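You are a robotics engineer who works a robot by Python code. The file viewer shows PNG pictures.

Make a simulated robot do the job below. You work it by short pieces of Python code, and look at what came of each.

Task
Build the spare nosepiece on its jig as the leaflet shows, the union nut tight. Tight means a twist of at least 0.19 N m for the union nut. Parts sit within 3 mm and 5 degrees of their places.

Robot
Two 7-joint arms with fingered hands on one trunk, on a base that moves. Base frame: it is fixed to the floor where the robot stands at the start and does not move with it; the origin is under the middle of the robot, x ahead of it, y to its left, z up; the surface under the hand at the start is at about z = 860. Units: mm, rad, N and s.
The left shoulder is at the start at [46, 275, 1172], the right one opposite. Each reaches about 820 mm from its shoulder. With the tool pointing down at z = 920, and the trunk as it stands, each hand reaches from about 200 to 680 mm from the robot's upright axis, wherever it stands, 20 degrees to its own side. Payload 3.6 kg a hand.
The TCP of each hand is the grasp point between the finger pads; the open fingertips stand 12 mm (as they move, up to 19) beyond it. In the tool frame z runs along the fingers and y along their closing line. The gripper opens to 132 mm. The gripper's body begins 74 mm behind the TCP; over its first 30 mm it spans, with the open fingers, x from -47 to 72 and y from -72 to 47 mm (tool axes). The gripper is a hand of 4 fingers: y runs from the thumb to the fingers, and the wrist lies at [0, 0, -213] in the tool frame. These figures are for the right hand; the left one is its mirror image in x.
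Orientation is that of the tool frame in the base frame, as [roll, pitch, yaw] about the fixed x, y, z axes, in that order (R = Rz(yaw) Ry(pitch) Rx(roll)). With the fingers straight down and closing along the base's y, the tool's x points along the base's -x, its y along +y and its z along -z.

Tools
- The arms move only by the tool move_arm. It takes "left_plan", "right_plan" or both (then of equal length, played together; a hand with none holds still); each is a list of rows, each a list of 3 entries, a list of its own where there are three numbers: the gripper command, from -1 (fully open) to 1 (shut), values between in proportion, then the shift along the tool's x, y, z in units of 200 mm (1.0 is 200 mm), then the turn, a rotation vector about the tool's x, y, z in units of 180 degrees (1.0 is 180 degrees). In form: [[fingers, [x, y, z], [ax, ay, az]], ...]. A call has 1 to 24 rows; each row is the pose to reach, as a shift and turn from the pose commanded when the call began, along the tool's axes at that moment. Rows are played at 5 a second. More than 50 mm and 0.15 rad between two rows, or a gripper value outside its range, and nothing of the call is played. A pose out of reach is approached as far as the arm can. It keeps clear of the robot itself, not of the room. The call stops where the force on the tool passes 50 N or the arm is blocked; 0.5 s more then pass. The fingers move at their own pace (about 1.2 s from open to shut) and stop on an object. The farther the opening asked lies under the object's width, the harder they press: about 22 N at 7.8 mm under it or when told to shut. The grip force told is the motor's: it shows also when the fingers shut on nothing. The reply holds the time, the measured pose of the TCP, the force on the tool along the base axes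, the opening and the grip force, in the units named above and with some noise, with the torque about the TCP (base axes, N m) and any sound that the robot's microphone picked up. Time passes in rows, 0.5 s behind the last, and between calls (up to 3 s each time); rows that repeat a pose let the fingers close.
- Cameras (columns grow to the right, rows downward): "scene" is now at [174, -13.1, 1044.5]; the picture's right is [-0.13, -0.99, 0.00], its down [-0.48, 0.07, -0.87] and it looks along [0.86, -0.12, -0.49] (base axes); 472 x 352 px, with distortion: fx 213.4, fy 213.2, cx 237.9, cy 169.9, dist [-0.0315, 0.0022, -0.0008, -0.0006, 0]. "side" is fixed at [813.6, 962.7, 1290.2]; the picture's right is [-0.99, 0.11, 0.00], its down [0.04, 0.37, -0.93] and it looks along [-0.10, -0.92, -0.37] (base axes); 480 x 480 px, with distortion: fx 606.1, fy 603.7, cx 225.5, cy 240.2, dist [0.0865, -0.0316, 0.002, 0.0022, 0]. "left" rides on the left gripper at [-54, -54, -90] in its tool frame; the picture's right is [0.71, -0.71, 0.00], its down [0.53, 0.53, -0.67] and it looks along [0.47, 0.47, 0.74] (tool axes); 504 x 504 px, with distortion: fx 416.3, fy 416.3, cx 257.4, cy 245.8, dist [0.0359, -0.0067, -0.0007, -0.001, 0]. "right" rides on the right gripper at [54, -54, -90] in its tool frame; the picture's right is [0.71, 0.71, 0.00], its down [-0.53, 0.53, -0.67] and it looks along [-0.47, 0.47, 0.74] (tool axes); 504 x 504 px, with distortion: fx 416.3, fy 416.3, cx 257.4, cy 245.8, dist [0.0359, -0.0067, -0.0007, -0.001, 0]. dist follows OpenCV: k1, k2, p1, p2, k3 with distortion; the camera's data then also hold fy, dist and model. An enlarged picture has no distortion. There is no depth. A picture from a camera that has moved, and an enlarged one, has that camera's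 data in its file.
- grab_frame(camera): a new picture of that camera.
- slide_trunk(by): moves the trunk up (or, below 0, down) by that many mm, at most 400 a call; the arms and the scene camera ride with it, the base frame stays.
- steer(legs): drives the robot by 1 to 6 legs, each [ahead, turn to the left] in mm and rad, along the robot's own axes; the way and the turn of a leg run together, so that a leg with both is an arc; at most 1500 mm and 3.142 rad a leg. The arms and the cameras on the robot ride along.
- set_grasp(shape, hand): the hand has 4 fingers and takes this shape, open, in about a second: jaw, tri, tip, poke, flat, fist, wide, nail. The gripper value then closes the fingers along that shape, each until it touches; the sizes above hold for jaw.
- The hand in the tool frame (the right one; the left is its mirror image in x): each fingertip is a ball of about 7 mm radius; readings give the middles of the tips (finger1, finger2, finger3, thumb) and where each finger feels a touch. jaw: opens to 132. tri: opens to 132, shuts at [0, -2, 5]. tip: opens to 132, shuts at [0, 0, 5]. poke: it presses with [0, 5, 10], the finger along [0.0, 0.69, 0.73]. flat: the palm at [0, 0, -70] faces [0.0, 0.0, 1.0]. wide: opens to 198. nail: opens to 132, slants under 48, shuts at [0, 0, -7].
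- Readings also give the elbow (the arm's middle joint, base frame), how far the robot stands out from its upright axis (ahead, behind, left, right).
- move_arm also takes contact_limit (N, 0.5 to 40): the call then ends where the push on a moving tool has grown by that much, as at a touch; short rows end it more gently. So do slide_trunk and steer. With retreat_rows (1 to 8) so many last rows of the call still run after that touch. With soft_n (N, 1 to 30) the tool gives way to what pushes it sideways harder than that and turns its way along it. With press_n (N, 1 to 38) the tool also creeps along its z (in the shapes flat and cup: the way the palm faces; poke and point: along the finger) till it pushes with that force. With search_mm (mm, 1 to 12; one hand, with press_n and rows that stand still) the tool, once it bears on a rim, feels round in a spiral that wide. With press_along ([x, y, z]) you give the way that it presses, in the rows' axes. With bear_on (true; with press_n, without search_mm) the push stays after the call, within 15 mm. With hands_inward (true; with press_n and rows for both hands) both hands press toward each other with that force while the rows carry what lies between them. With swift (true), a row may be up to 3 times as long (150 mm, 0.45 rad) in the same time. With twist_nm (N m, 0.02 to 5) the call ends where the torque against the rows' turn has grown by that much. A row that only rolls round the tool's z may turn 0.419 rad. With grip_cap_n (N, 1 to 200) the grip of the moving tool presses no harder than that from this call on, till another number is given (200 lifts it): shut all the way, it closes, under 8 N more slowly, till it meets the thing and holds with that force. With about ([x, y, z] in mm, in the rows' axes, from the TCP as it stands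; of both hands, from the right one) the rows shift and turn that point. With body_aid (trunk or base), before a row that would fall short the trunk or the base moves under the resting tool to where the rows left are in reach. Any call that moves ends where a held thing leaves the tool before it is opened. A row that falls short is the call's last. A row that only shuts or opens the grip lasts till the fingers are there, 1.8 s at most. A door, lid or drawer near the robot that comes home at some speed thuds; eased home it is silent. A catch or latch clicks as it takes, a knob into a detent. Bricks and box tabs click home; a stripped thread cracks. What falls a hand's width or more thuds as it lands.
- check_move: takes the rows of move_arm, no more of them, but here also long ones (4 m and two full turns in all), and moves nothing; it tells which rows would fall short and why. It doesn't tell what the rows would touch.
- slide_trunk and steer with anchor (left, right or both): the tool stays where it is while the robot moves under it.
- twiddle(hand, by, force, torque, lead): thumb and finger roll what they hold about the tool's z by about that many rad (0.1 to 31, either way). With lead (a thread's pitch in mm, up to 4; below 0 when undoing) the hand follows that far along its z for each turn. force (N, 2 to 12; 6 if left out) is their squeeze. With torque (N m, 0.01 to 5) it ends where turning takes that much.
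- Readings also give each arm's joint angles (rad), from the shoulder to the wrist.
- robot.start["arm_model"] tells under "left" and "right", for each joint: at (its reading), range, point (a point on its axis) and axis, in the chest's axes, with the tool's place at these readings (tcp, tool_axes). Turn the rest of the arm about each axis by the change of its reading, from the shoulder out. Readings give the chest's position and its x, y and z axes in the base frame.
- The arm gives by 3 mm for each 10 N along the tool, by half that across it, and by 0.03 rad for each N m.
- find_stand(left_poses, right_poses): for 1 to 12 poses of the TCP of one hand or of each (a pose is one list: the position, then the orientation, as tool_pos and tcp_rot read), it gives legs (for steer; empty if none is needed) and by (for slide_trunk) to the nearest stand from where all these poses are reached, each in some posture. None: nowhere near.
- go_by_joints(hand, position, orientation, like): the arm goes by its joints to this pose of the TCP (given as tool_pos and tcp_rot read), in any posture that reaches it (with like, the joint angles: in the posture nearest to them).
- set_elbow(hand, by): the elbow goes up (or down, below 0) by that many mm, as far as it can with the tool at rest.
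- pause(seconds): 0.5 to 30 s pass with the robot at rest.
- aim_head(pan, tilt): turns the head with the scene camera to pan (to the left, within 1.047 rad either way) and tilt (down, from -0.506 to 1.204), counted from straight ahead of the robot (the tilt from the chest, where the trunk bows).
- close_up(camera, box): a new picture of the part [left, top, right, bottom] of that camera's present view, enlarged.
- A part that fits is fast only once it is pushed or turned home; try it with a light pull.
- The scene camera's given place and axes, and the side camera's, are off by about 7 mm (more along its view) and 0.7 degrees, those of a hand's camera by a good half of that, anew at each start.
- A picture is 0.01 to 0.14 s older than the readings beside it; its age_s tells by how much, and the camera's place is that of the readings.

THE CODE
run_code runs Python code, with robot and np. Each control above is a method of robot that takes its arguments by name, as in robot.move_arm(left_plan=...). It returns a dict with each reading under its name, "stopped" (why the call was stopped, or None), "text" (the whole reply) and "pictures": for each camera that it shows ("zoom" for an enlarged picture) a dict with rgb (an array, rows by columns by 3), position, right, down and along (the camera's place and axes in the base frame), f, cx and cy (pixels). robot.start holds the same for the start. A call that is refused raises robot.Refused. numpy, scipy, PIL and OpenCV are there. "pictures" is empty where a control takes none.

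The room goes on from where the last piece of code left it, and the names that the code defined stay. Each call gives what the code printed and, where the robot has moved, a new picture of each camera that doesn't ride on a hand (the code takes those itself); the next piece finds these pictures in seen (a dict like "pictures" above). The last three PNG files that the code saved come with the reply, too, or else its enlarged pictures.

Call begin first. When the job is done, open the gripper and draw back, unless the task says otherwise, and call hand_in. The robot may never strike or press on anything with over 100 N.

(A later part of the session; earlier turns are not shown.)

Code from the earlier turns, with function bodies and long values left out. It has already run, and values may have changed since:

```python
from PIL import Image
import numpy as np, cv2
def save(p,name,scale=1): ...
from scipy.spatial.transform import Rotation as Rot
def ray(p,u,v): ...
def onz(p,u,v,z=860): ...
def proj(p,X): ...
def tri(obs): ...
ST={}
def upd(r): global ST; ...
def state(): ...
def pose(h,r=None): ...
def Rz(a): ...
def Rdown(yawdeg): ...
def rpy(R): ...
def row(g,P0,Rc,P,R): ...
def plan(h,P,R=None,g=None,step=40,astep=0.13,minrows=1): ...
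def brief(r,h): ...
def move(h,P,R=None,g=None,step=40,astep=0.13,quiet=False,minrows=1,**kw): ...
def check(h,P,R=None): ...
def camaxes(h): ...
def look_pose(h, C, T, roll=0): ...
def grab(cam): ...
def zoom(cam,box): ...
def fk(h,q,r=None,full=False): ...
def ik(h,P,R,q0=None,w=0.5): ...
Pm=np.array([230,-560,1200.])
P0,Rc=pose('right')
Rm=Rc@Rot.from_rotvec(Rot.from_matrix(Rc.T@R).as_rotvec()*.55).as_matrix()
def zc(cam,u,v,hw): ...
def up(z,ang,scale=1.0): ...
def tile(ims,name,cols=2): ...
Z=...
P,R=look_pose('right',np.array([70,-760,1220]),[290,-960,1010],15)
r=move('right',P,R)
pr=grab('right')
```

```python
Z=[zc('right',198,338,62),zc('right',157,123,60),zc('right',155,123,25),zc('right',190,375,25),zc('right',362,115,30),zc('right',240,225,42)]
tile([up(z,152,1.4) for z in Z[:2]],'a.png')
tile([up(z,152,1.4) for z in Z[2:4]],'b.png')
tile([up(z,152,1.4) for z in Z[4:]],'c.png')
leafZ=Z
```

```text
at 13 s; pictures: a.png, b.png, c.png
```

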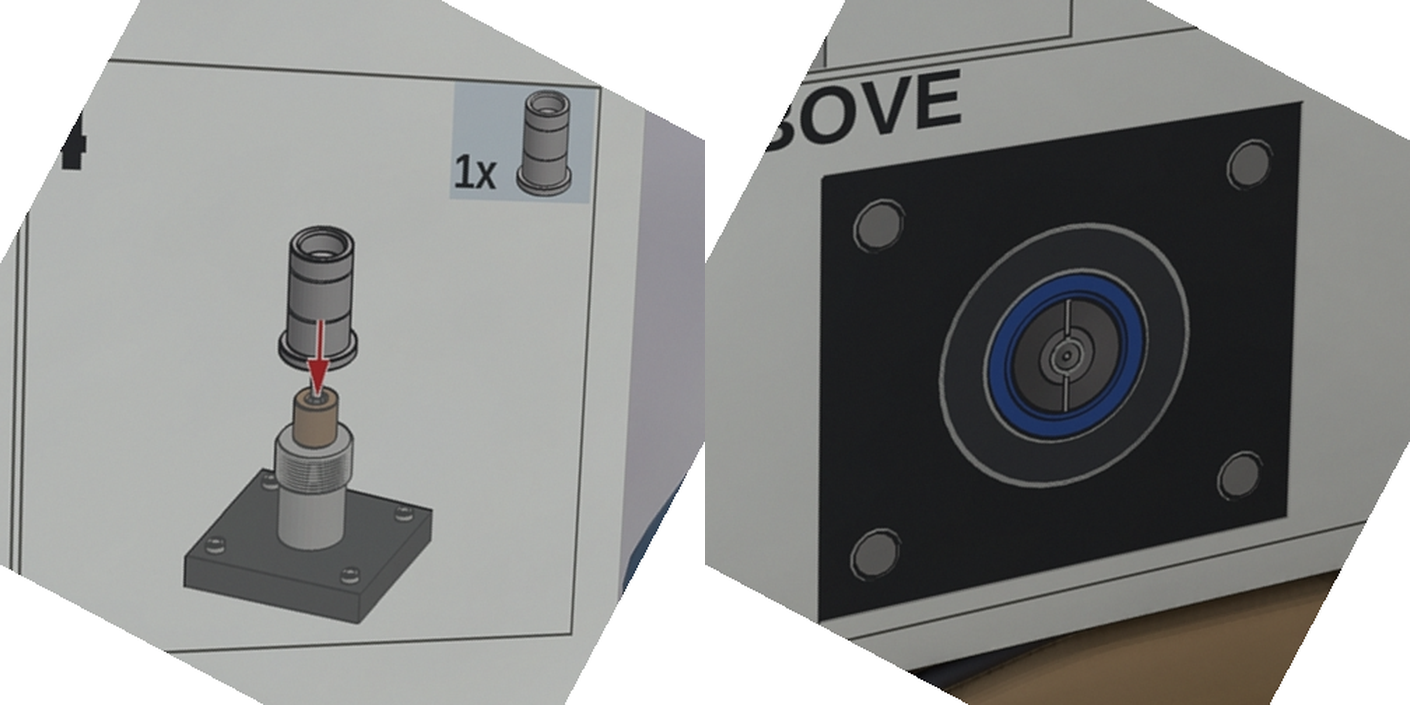

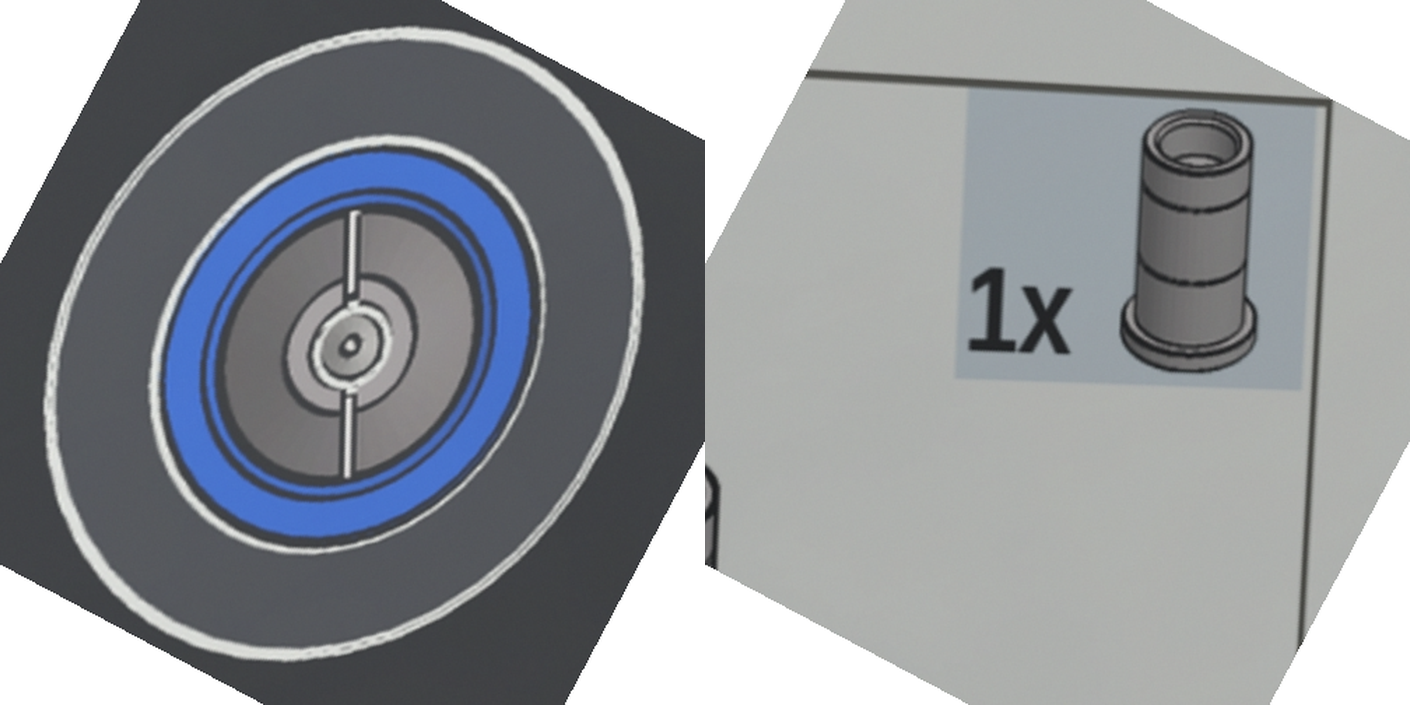

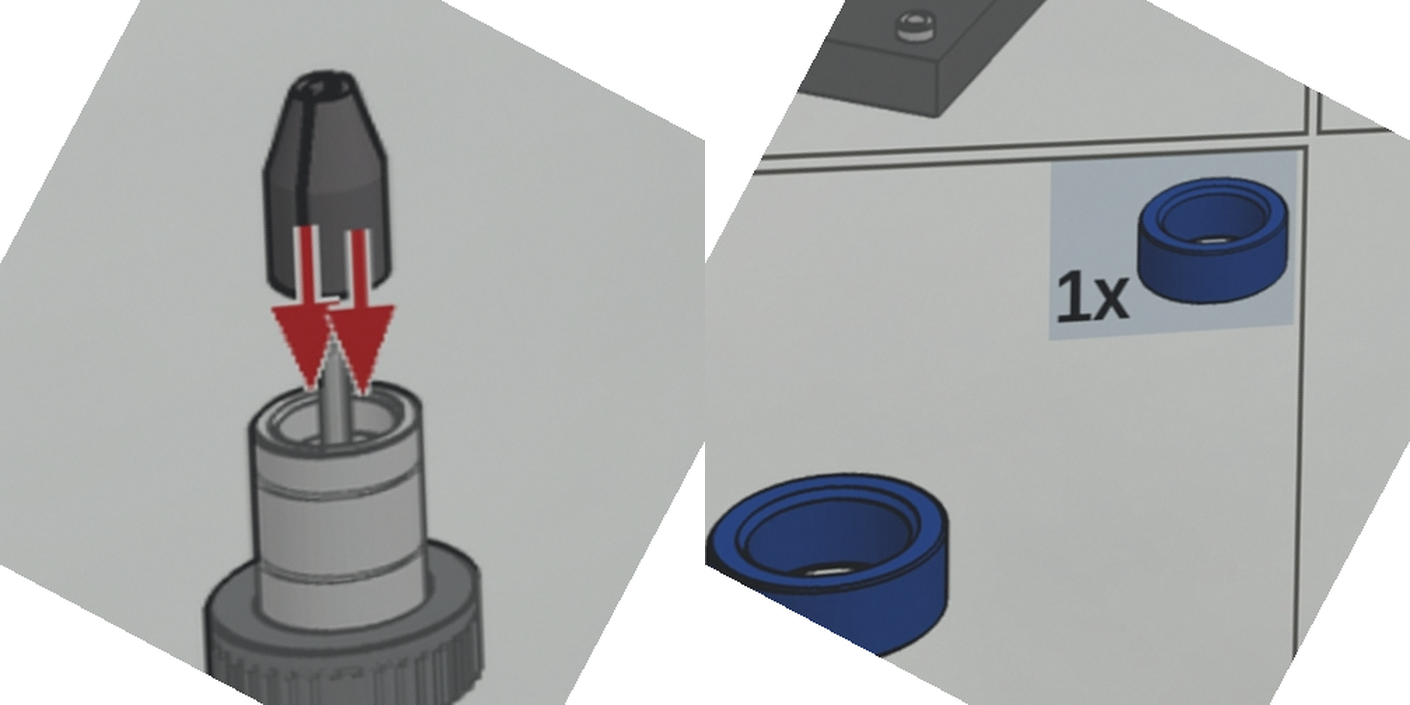

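```python
r=move('right',Pm,Rm)
r=move('right',[400,-300,1120],Rdown(-16))
print(r['right_joint angles'])
z1=zoom('side',[45,400,125,480]); z2=zoom('side',[195,165,315,245]); z3=zoom('side',[322,160,402,240])
save(z1,'a.png',1.5); save(z2,'b.png',2)
print(onz(seen['side'],85,460))
pr=grab('right'); save(pr,'c.png',1.5)
```

```text
t 14.9 right P [ 228.8 -560.4 1199.6] rpy [173.09  -0.4  133.67] F [0.5, -0.4, 0.1] T [0.0, 0.01, -0.02] w 131.9 gf 0.1 stopped None
t 17.3 right P [ 400.8 -299.6 1117.8] rpy [-179.74   -0.34  164.21] F [1.0, 0.2, -0.3] T [-0.04, -0.02, -0.01] w 131.9 gf 0.0 stopped None
[1.634, 1.358, -1.115, 1.925, -1.183, 1.778, 2.831]
[900.86 466.31 860.  ]
at 17 s; pictures: scene, side, a.png, b.png, c.png
```

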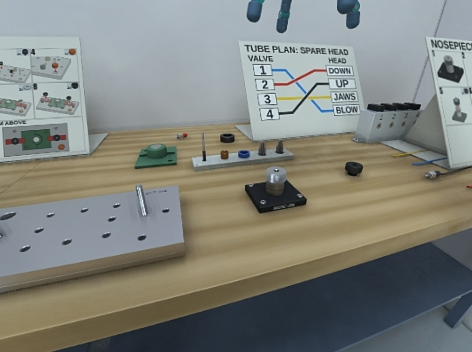

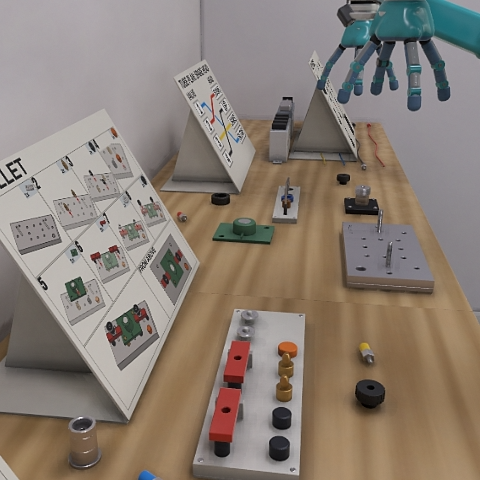

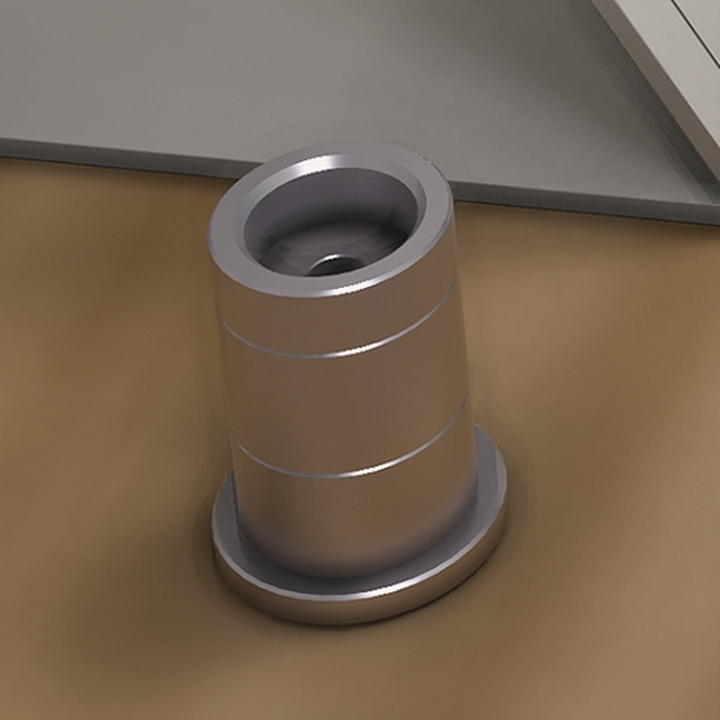

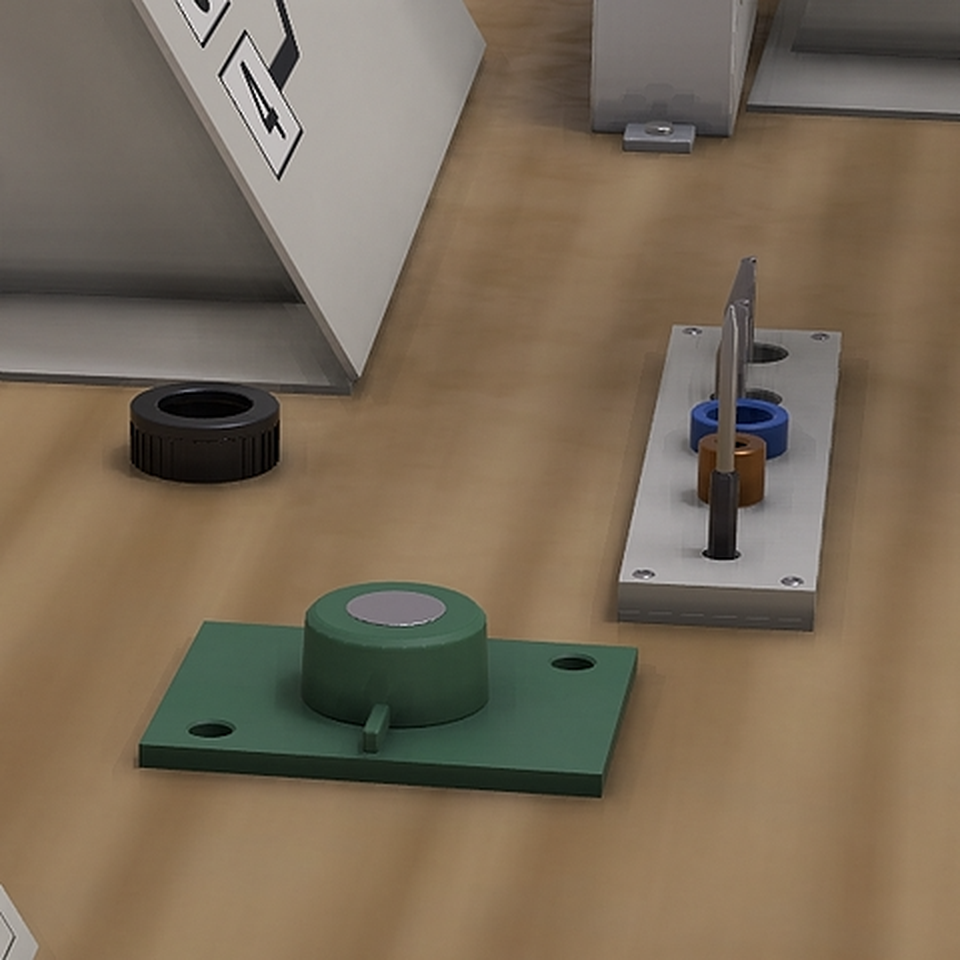

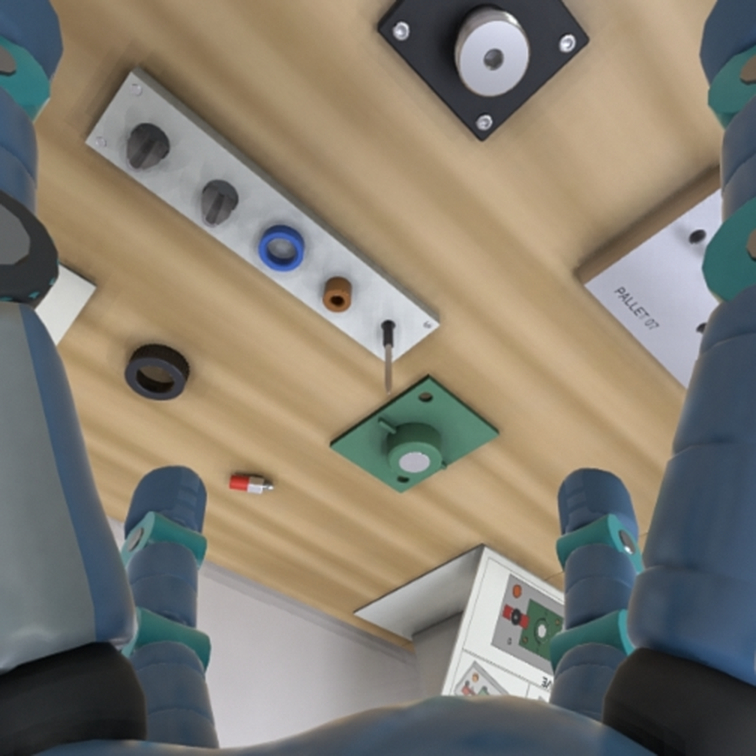

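```python
r=robot.aim_head(pan=0,tilt=1.2); s0=grab('scene'); save(s0,'a.png',2)
print({k:v for k,v in s0.items() if k!='rgb'})
r=robot.aim_head(pan=1.04,tilt=0.9); s1=grab('scene'); save(s1,'b.png',2)
for h in ('left','right'):
  for yaw in (0,60,-60):
    f=robot.find_stand(**{h+'_poses':[[900,466,890]+rpy(Rdown(yaw)),[900,466,1000]+rpy(Rdown(yaw))]})
    print(h,yaw,f['text'] if f else f)
f=robot.find_stand(right_poses=[[685,-330,870]+rpy(Rdown(0)),[385,-264,1000]+rpy(Rdown(0))]);print(f['text'])
```

```text
{'position': array([135.7,  -0. , 989.8]), 'right': array([ 0., -1.,  0.]), 'down': array([-0.93,  0.  , -0.36]), 'along': array([ 0.36,  0.  , -0.93]), 'f': 213.4, 'cx': 237.9, 'cy': 169.9, 'fy': 213.2, 'dist': array([-0.03,  0.  , -0.  , -0.  ,  0.  ]), 'model': 'radial', 'age_s': 0.1}
left 0 legs: [[0.0, 1.107], [503.1, 0.0], [0.0, -2.154]]
by: 0.0
left 60 legs: [[0.0, 1.107], [503.1, 0.0], [0.0, -2.154]]
by: 0.0
left -60 legs: [[0.0, 1.107], [503.1, 0.0], [0.0, -2.154]]
by: 0.0
right 0 legs: [[0.0, 0.951], [645.2, 0.0], [0.0, -0.689]]
by: 0.0
right 60 legs: [[0.0, 0.951], [645.2, 0.0], [0.0, -0.689]]
by: 0.0
right -60 legs: [[0.0, 0.951], [645.2, 0.0], [0.0, -0.689]]
by: 0.0
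legs: [[75.0, 0.0], [0.0, 0.262]]
by: -100.0
at 20 s; pictures: scene, side, a.png, b.png
```

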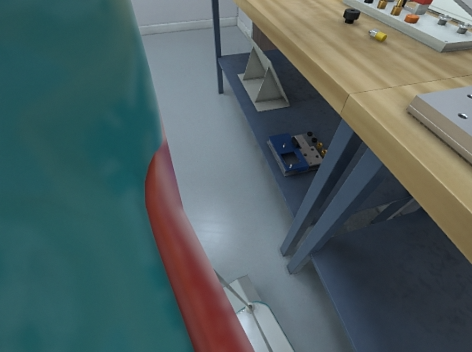

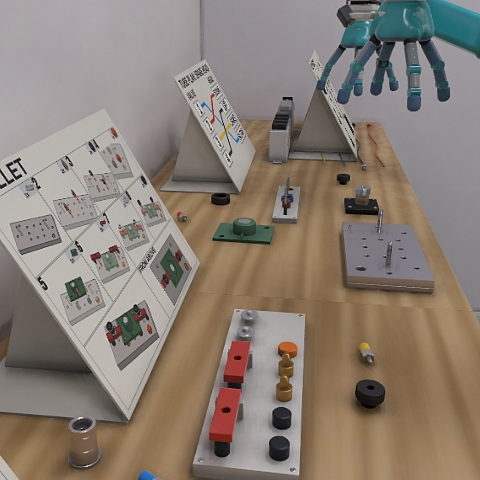

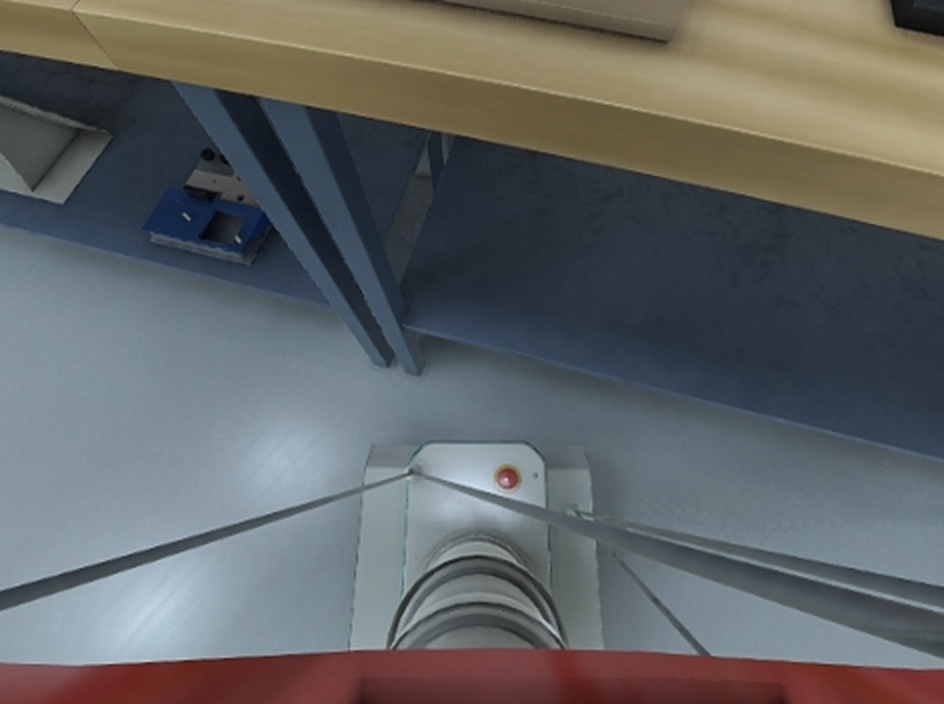

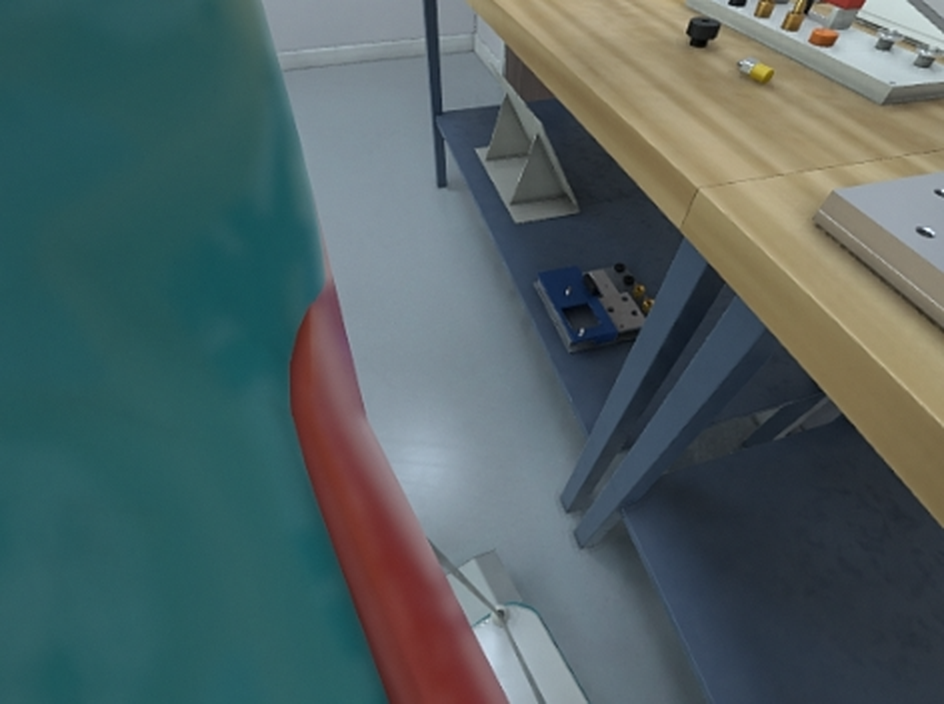

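```python
n_b=np.array([0.963,-0.268,0]); 
for nm,(u,v,z) in dict(cornerL=(186,223,60),cornerR=(292,224,60),cornerL2=(186,223,150),topfront=(240,220,250),leg1=(206,188,0),leg2=(190,183,0),edgeA=(38,6,860),edgeB=(470,87,860),shelf1=(203,162,200),shelf2=(470,228,200)).items():
    X=onz(s0,u,v,z);print(nm,X,X@n_b)
print(tri([(s0,186,223),(s1,247,275)]),tri([(s0,206,188),(s1,290,273)]),tri([(s0,203,162),(s1,311,255)]),tri([(s0,38,6),(s1,349,94)]))
r=robot.aim_head(pan=0.5,tilt=0.4)
print(r['text'])
```

```text
cornerL [251.41 221.87  60.  ] 182.64380435264147
cornerR [ 247.03 -231.21   60.  ] 299.85766506902894
cornerL2 [240.21 200.4  150.  ] 177.61388029183513
topfront [238.14  -7.19 250.  ] 231.25847268599586
leg1 [424.75 153.71  -0.  ] 367.83941887345685
leg2 [449.94 232.99   0.  ] 370.85166461152227
edgeA [359.11 197.01 860.  ] 293.0253505226311
edgeB [ 257.45 -187.42  860.  ] 298.1512577906607
shelf1 [475.18 140.57 200.  ] 419.9265303055237
shelf2 [ 207.81 -865.46  200.  ] 432.0624037067734
(array([257.33, 232.46,  16.16]), [0.48, 0.48]) (array([395.06, 137.74, 103.55]), [0.53, 0.53]) (array([471.25, 139.31, 206.04]), [1.23, 1.23]) (array([388.4 , 222.38, 843.89]), [0.8, 0.8])
time: 21.9
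left_tool_pos: [474.4, 94.7, 1157.2]
left_tcp_rot: [-3.141, 0.001, -3.141]
left_contact_force: [0.1, 0.6, -0.3]
left_torque: [-0.01, 0.0, 0.01]
left_grip_width: 131.8
left_grasp_force: 0.1
left_shape: jaw
left_fingertips: [[-73.2, 0.2, 5.4], [-0.3, 72.3, 5.1], [72.9, -0.4, 4.3], [-0.2, -72.9, 4.9]]
left_joint angles: [1.817, 0.658, -1.082, 1.354, -1.321, 1.892, -0.419]
left_elbow: [337.0, 329.9, 1272.6]
right_tool_pos: [401.2, -299.2, 1117.5]
right_tcp_rot: [-3.137, -0.006, 2.866]
right_contact_force: [0.5, 1.4, 0.2]
right_torque: [0.0, 0.04, 0.03]
right_grip_width: 131.9
right_grasp_force: 0.1
right_shape: jaw
right_fingertips: [[72.3, -0.4, 5.1], [-0.3, 72.9, 5.4], [-71.5, -0.4, 5.2], [0.5, -72.7, 5.4]]
right_joint angles: [1.634, 1.358, -1.114, 1.927, -1.183, 1.777, 2.833]
right_elbow: [225.2, -516.1, 1264.3]
trunk travel left (down, up): [-425.0, 251.0]
robot x, y, heading: [0.3, -0.5, -0.0]
stands out: [556.0, 254.0, 401.0, 584.0]
chest position: [6.1, 0.3, 1149.5]
chest axes: [[0.9996, 0.0, -0.029], [0.0, 1.0, 0.0], [0.029, 0.0, 0.9996]]
head pan, tilt: [0.497, 0.4]
at 22 s; pictures: scene, side
```

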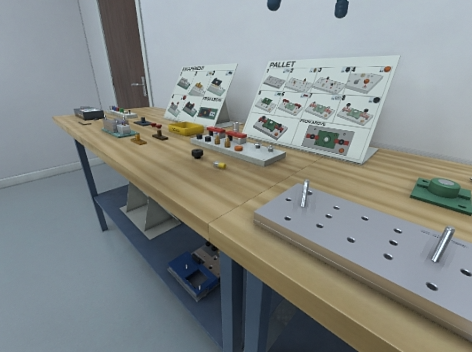

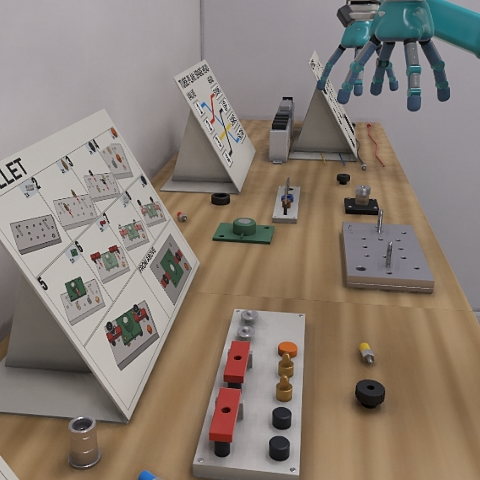

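```python
r=move('right',[370,-300,1190],Rdown(0))
r=upd(robot.steer(legs=[[0,1.31]]));print(r['stopped'],r['robot x, y, heading'])
r=robot.aim_head(pan=-0.2,tilt=0.6); save(grab('scene'),'a.png',2)
```

```text
t 22.9 right P [ 369.9 -299.6 1191.8] rpy [ 179.62    0.34 -179.74] F [-0.5, 0.4, -0.2] T [0.07, -0.01, -0.01] w 131.9 gf 0.1 stopped None
None [59.4, -12.8, 1.31]
at 28 s; pictures: scene, side, a.png
```

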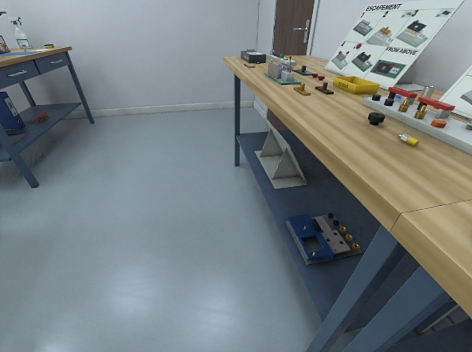

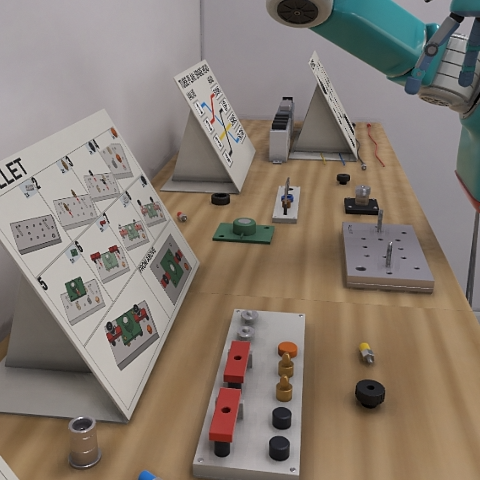

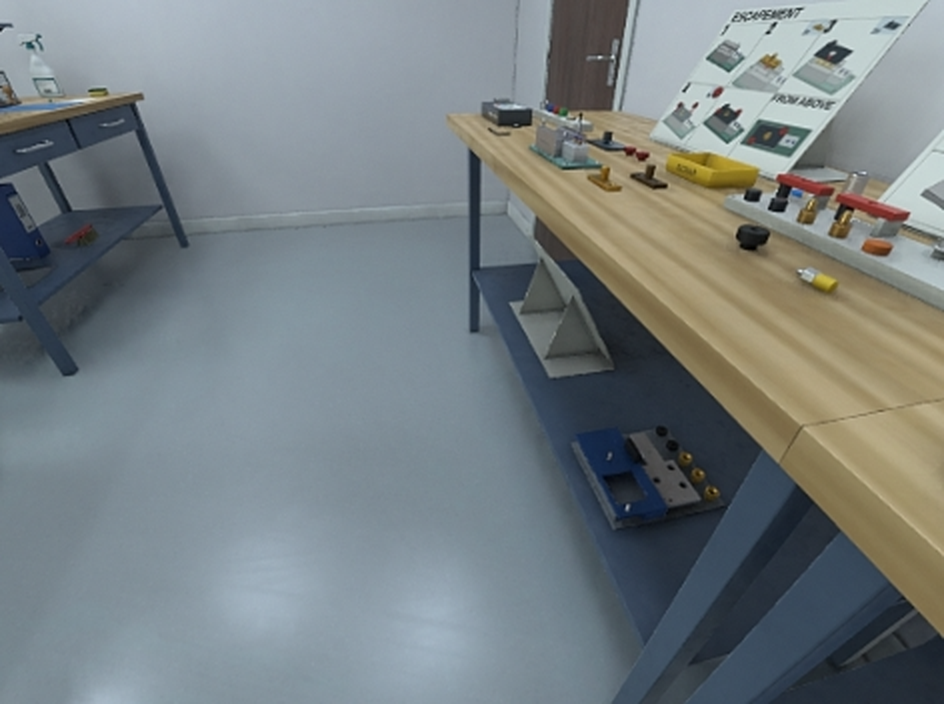

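```python
r=upd(robot.steer(legs=[[700,0.10]]));print(r['stopped'],r['robot x, y, heading'],r['stands out'])
r=robot.aim_head(pan=-1.04,tilt=0.4); s3=grab('scene'); save(s3,'a.png',2)
```

```text
None [206.8, 672.4, 1.404] [555.0, 250.0, 403.0, 581.0]
at 34 s; pictures: scene, side, a.png
```

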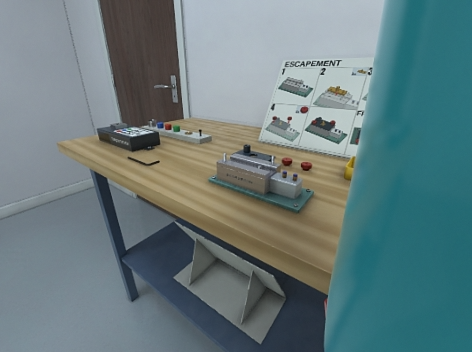

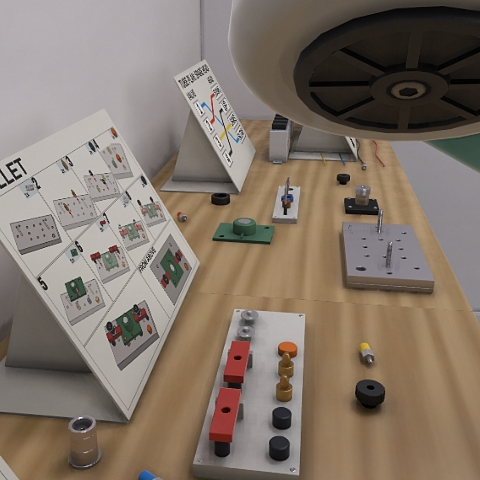

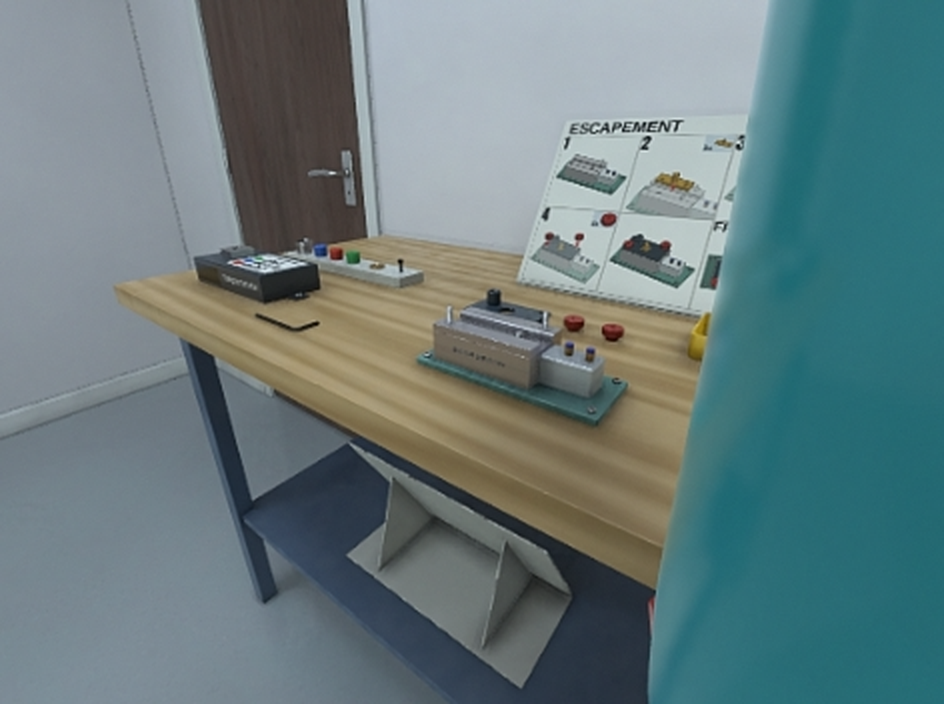

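```python
r=upd(robot.steer(legs=[[0,-1.15]]));print(r['stopped'],r['robot x, y, heading'],r['stands out'])
r=upd(robot.aim_head(pan=-0.55,tilt=0.3)); s3=grab('scene'); save(s3,'a.png',2)
uv=proj(s3,[900,466,890]);print(uv)
z=zc('scene',uv[0],uv[1],50); save(z,'b.png',2); brief(r,'right')
```

```text
None [193.8, 721.0, 0.252] [556.0, 252.0, 401.0, 583.0]
[265.03 168.73]
t 39.7 right P [ 627.7  522.9 1189.4] rpy [ 179.62    0.46 -165.58] F [1.1, -0.4, 0.1] T [0.02, -0.02, 0.03] w 131.9 gf 0.0 stopped None
at 40 s; pictures: scene, side, a.png, b.png
```

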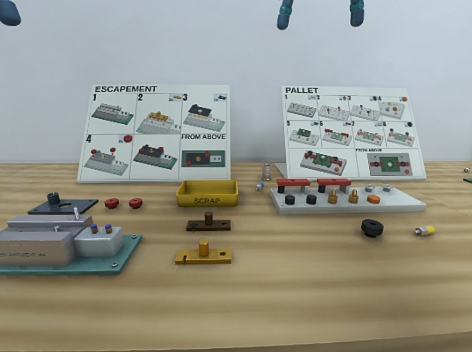

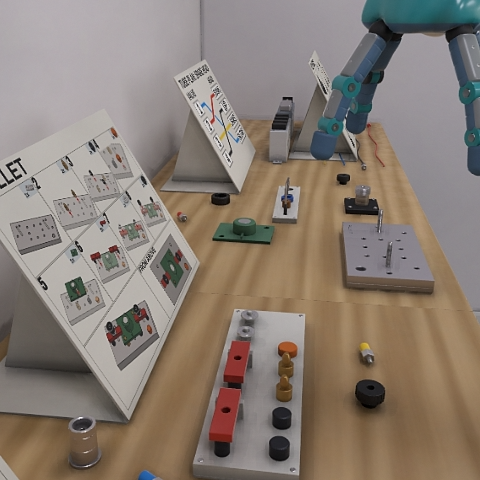

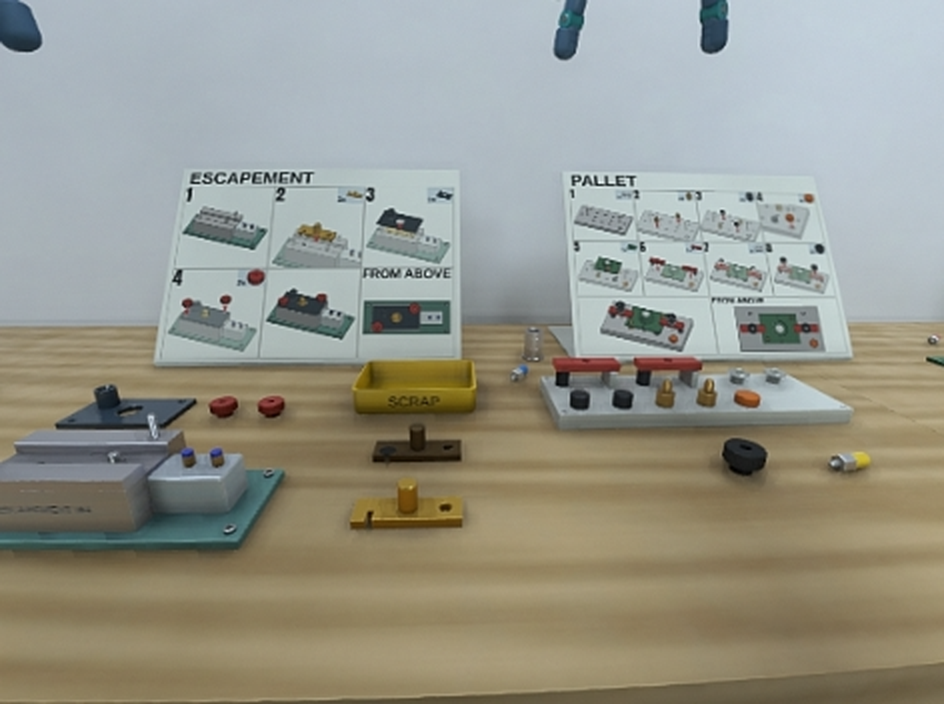

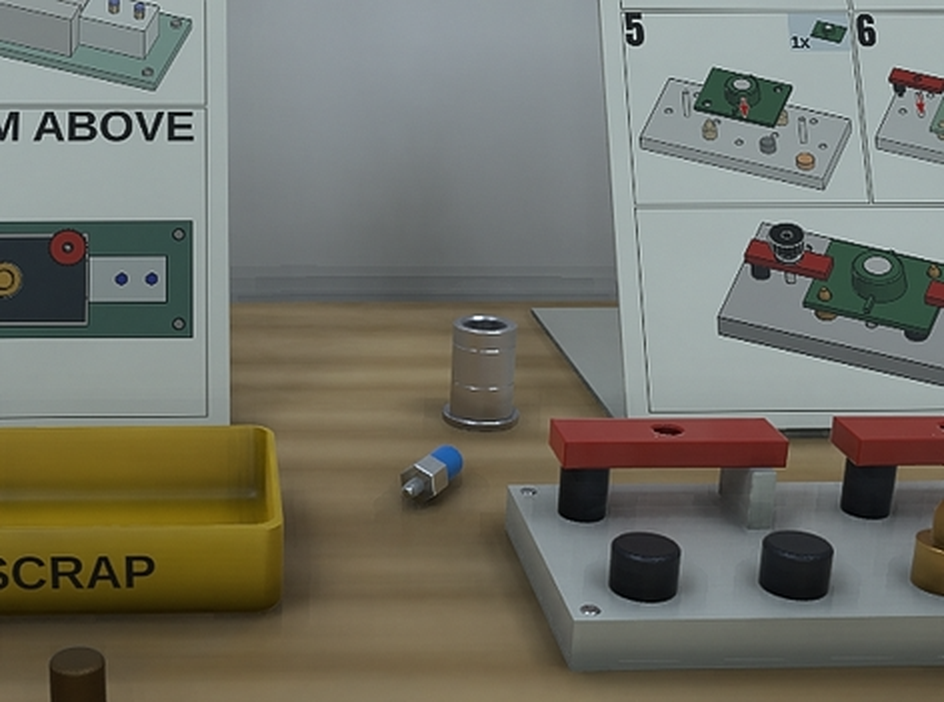

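```python
zs=zoom('side',[45,400,125,480])
Xs=tri([(z,485/2,324/2),(zs,331/1.5,220/1.5)]);print('top',Xs)
print('bottom',tri([(z,481/2,418/2),(zs,361/1.5,522/1.5)]))
sd=grab('side')
print('leaf BL',tri([(z,627/2,431/2),(sd,130,421)]))
print('leaf TL',tri([(s3,281,85.5),(sd,-60,172)]))
for yaw in (-15,0,15,255):
  for zz in (895,1000,1100):
    q0=np.array(ST['right_joint angles']); 
    if yaw>100: q0[6]=-1.8
    q,e=ik('right',np.array([900,466,zz]),Rdown(yaw),q0,w=2); print(yaw,zz,q,round(e,1),fk('right',q,full=True)[2][3])
```

```text
top (array([901.48, 459.88, 898.95]), [0.69, 0.69])
bottom (array([901.73, 459.91, 857.84]), [0.9, 0.9])
leaf BL (array([858.81, 415.6 , 862.93]), [0.15, 0.15])
leaf TL (array([1027.69,  360.75, 1127.32]), [2.88, 2.88])
-15 895 [ 1.41  0.78 -1.49  0.55 -1.35  1.41  2.12] 0.2 [ 618.24  412.77 1148.82]
-15 1000 [ 1.57  0.85 -1.48  0.58 -1.35  1.58  2.13] 0.2 [ 616.08  409.53 1203.26]
-15 1100 [ 1.75  0.72 -1.52  0.21 -1.35  1.78  1.94] 3.8 [ 613.76  462.96 1245.29]
0 895 [ 1.4   0.78 -1.48  0.55 -1.36  1.41  1.86] 0.2 [ 618.2   412.63 1148.49]
0 1000 [ 1.57  0.85 -1.47  0.58 -1.36  1.58  1.87] 0.2 [ 616.1   409.41 1202.9 ]
0 1100 [ 1.75  0.72 -1.52  0.22 -1.35  1.78  1.68] 3.8 [ 613.75  462.79 1245.32]
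15 895 [ 1.4   0.78 -1.47  0.55 -1.37  1.41  1.6 ] 0.2 [ 618.16  412.51 1148.18]
15 1000 [ 1.57  0.85 -1.46  0.58 -1.36  1.59  1.61] 0.2 [ 616.12  409.31 1202.56]
15 1100 [ 1.75  0.72 -1.51  0.22 -1.36  1.78  1.42] 3.8 [ 613.74  462.62 1245.33]
255 895 [ 1.4   0.78 -1.48  0.55 -1.36  1.41 -2.59] 0.2 [ 618.21  412.76 1148.35]
255 1000 [ 1.57  0.84 -1.47  0.58 -1.36  1.58 -2.58] 0.2 [ 616.13  409.54 1202.76]
255 1100 [ 1.75  0.72 -1.52  0.22 -1.36  1.78 -2.77] 3.9 [ 613.75  462.79 1245.31]
at 40 s; pictures: 075_zoom.png
```

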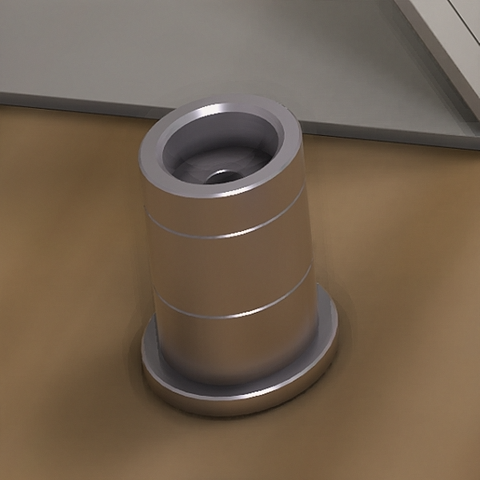

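```python
def gw(w): return float(np.clip(1-w/66.,-1,1))
Rs=Rdown(-55)
print(ik('right',np.array([901,460,890]),Rs,w=2))
r=move('right',[760,500,1080],Rdown(-30),g=gw(52))
r=move('right',[870,470,985],Rs)
print(r['right_joint angles'],r['right_fingertips'],r['right_elbow'])
pr=grab('right'); save(pr,'a.png',1.5)
save(zoom('scene',[200,60,340,200]),'b.png',2)
```

```text
(array([ 1.4 ,  0.77, -1.5 ,  0.52, -1.33,  1.4 ,  2.79]), np.float64(0.14205266510920114))
t 41.4 right P [ 760.4  502.1 1081.7] rpy [-179.97   -0.06  150.11] F [-0.6, 0.1, 0.7] T [0.0, -0.04, 0.01] w 53.3 gf 0.0 stopped None
t 42.7 right P [870.2 469.6 985.9] rpy [-179.85    0.23  124.96] F [0.3, 0.0, 0.4] T [-0.01, -0.01, 0.01] w 52.9 gf 0.0 stopped None
[1.593, 1.009, -1.607, 0.942, -1.262, 1.47, 3.002] [[33.4, -0.5, 5.2], [-0.2, 33.1, 5.4], [-32.5, 0.3, 4.9], [0.3, -33.6, 5.1]] [604.1, 363.0, 1220.2]
at 43 s; pictures: scene, side, a.png, b.png
```

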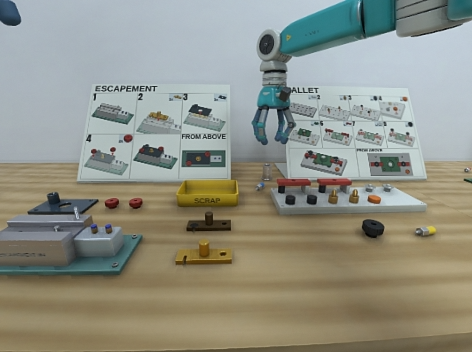

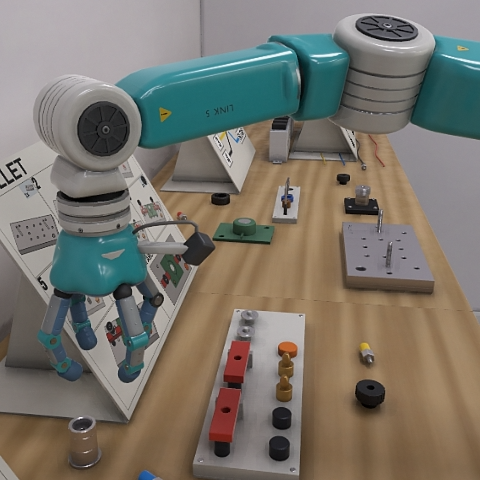

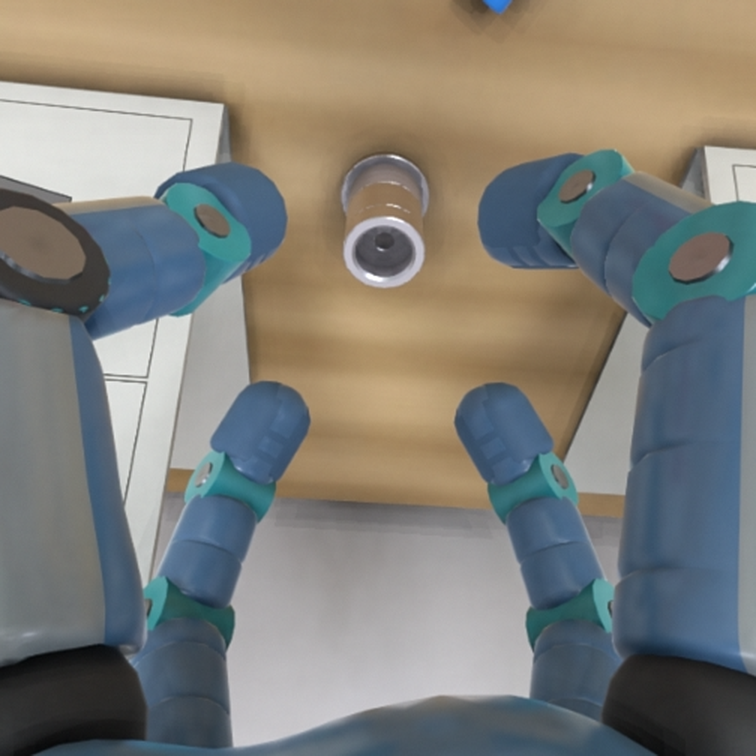

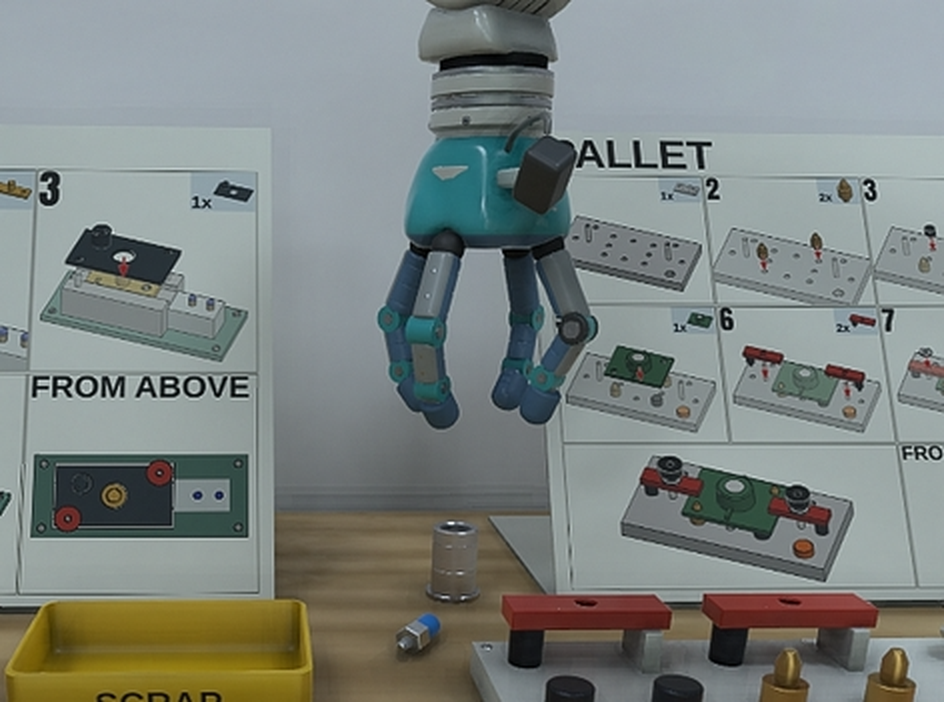

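```python
print(onz(pr,384/1.5,252/1.5,899), onz(pr,224/1.5,104/1.5,863), onz(pr,705/1.5,147/1.5,863))
p1=pr
Rs=Rdown(-52)
r=move('right',[901,461,940],Rs,g=gw(46),contact_limit=6)
print(r['right_joint angles'],r['right_fingertips'],r['right_elbow'])
pr=grab('right'); save(pr,'a.png',1.5)
save(zoom('side',[0,330,150,480]),'b.png',1.5)
```

```text
[900.88 462.65 899.  ] [858.51 416.17 863.  ] [900.52 574.64 863.  ]
t 45.4 right P [901.1 461.9 938.8] rpy [-179.74   -0.11  127.71] F [-0.3, 0.3, 0.4] T [-0.02, 0.0, 0.01] w 45.7 gf 0.1 stopped None
[1.501, 0.822, -1.595, 0.571, -1.251, 1.454, 2.758] [[29.2, 0.5, 4.6], [0.9, 29.2, 4.6], [-29.1, 0.1, 4.5], [-0.2, -31.0, 5.6]] [617.5, 409.6, 1179.0]
at 45 s; pictures: scene, side, a.png, b.png
```

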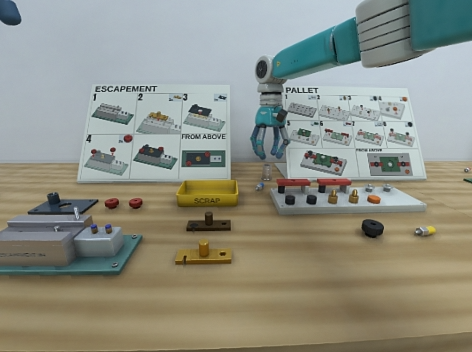

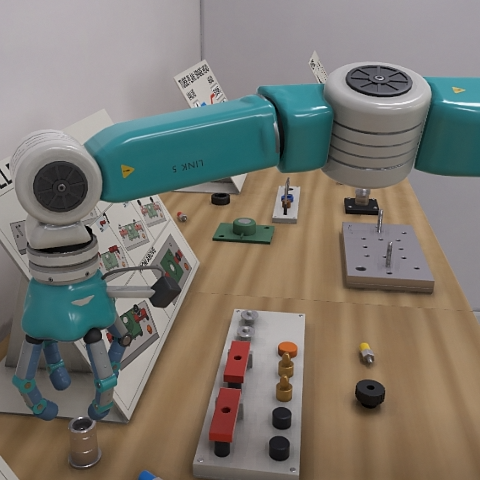

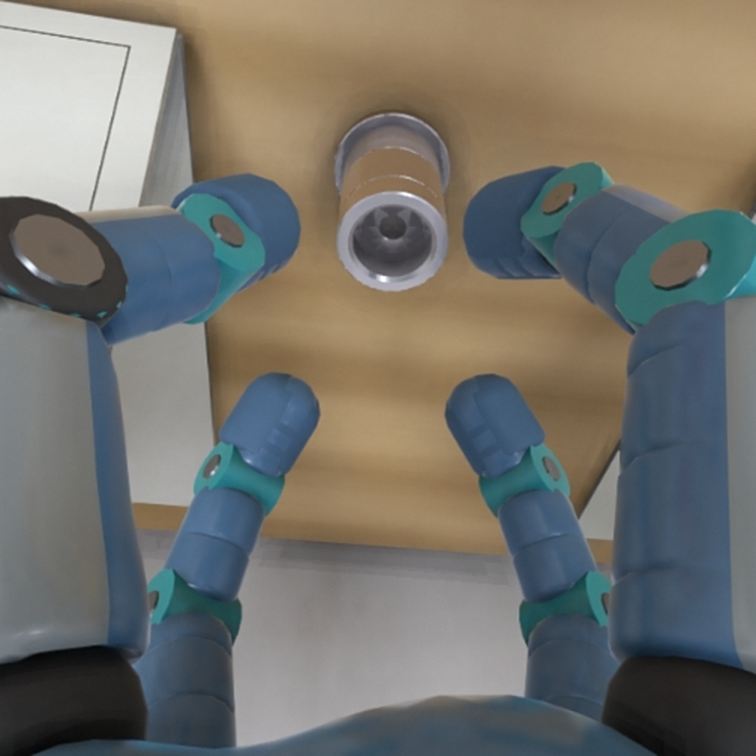

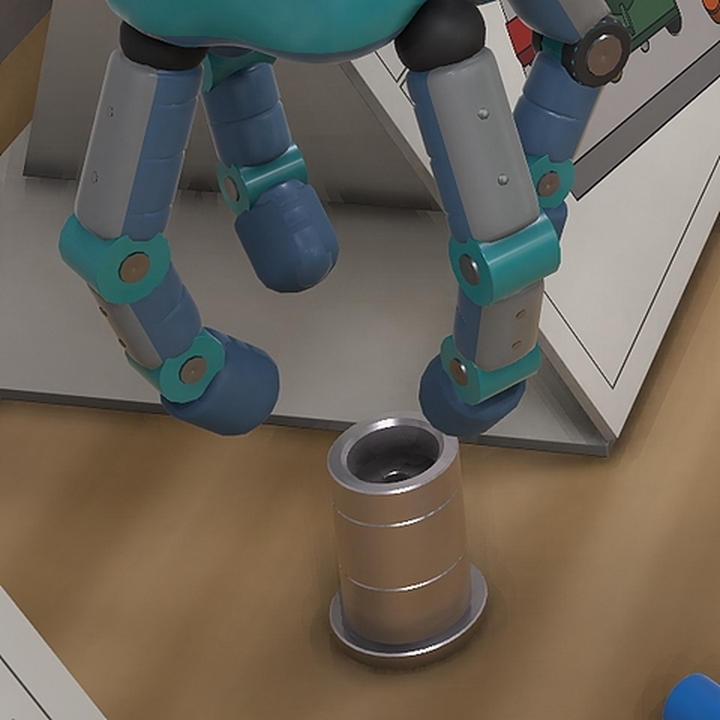

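```python
print(onz(pr,392/1.5,240/1.5,899), tri([(p1,384/1.5,252/1.5),(pr,392/1.5,240/1.5)]))
r=move('right',[901,463,891],Rs,contact_limit=3)
pr=grab('right'); save(pr,'a.png',1.5)
save(zoom('side',[10,350,140,480]),'b.png',1.5)
print(r['text'])
```

```text
[901.1  464.53 899.  ] (array([882.77, 466.3 , 930.08]), [0.47, 0.47])
t 47.6 right P [901.1 463.1 890.4] rpy [179.62  -0.29 128.23] F [-0.3, -0.4, -1.0] T [0.0, 0.0, 0.0] w 45.7 gf 0.1 stopped None
time: 47.6
left_tool_pos: [631.6, 933.7, 1156.3]
left_tcp_rot: [-3.141, 0.0, -2.889]
left_contact_force: [1.1, 0.0, 0.3]
left_torque: [0.0, 0.04, -0.03]
left_grip_width: 131.8
left_grasp_force: 0.0
left_shape: jaw
left_fingertips: [[-73.2, 0.2, 5.4], [-0.3, 72.3, 5.1], [72.9, -0.4, 4.3], [-0.2, -72.9, 4.9]]
left_joint angles: [1.817, 0.66, -1.082, 1.356, -1.323, 1.89, -0.417]
left_elbow: [440.9, 1127.8, 1273.4]
right_tool_pos: [901.1, 463.1, 890.4]
right_tcp_rot: [3.135, -0.005, 2.238]
right_contact_force: [-0.3, -0.4, -1.0]
right_torque: [0.0, 0.0, 0.0]
right_grip_width: 45.7
right_grasp_force: 0.1
right_shape: jaw
right_fingertips: [[29.2, 0.5, 4.6], [0.9, 29.2, 4.6], [-29.1, 0.1, 4.5], [-0.2, -31.0, 5.6]]
right_joint angles: [1.424, 0.785, -1.59, 0.55, -1.255, 1.368, 2.742]
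right_elbow: [617.3, 412.2, 1152.2]
right joints allow a turn about the tool's z of: [0.175, -5.76]
trunk travel left (down, up): [-427.0, 249.0]
robot x, y, heading: [193.7, 721.4, 0.252]
stands out: [679.0, 257.0, 401.0, 489.0]
chest position: [202.2, 724.5, 1149.1]
chest axes: [[0.9679, 0.2497, -0.0291], [-0.2498, 0.9683, 0.0001], [0.0282, 0.0072, 0.9996]]
head pan, tilt: [-0.552, 0.3]
at 48 s; pictures: scene, side, a.png, b.png
```

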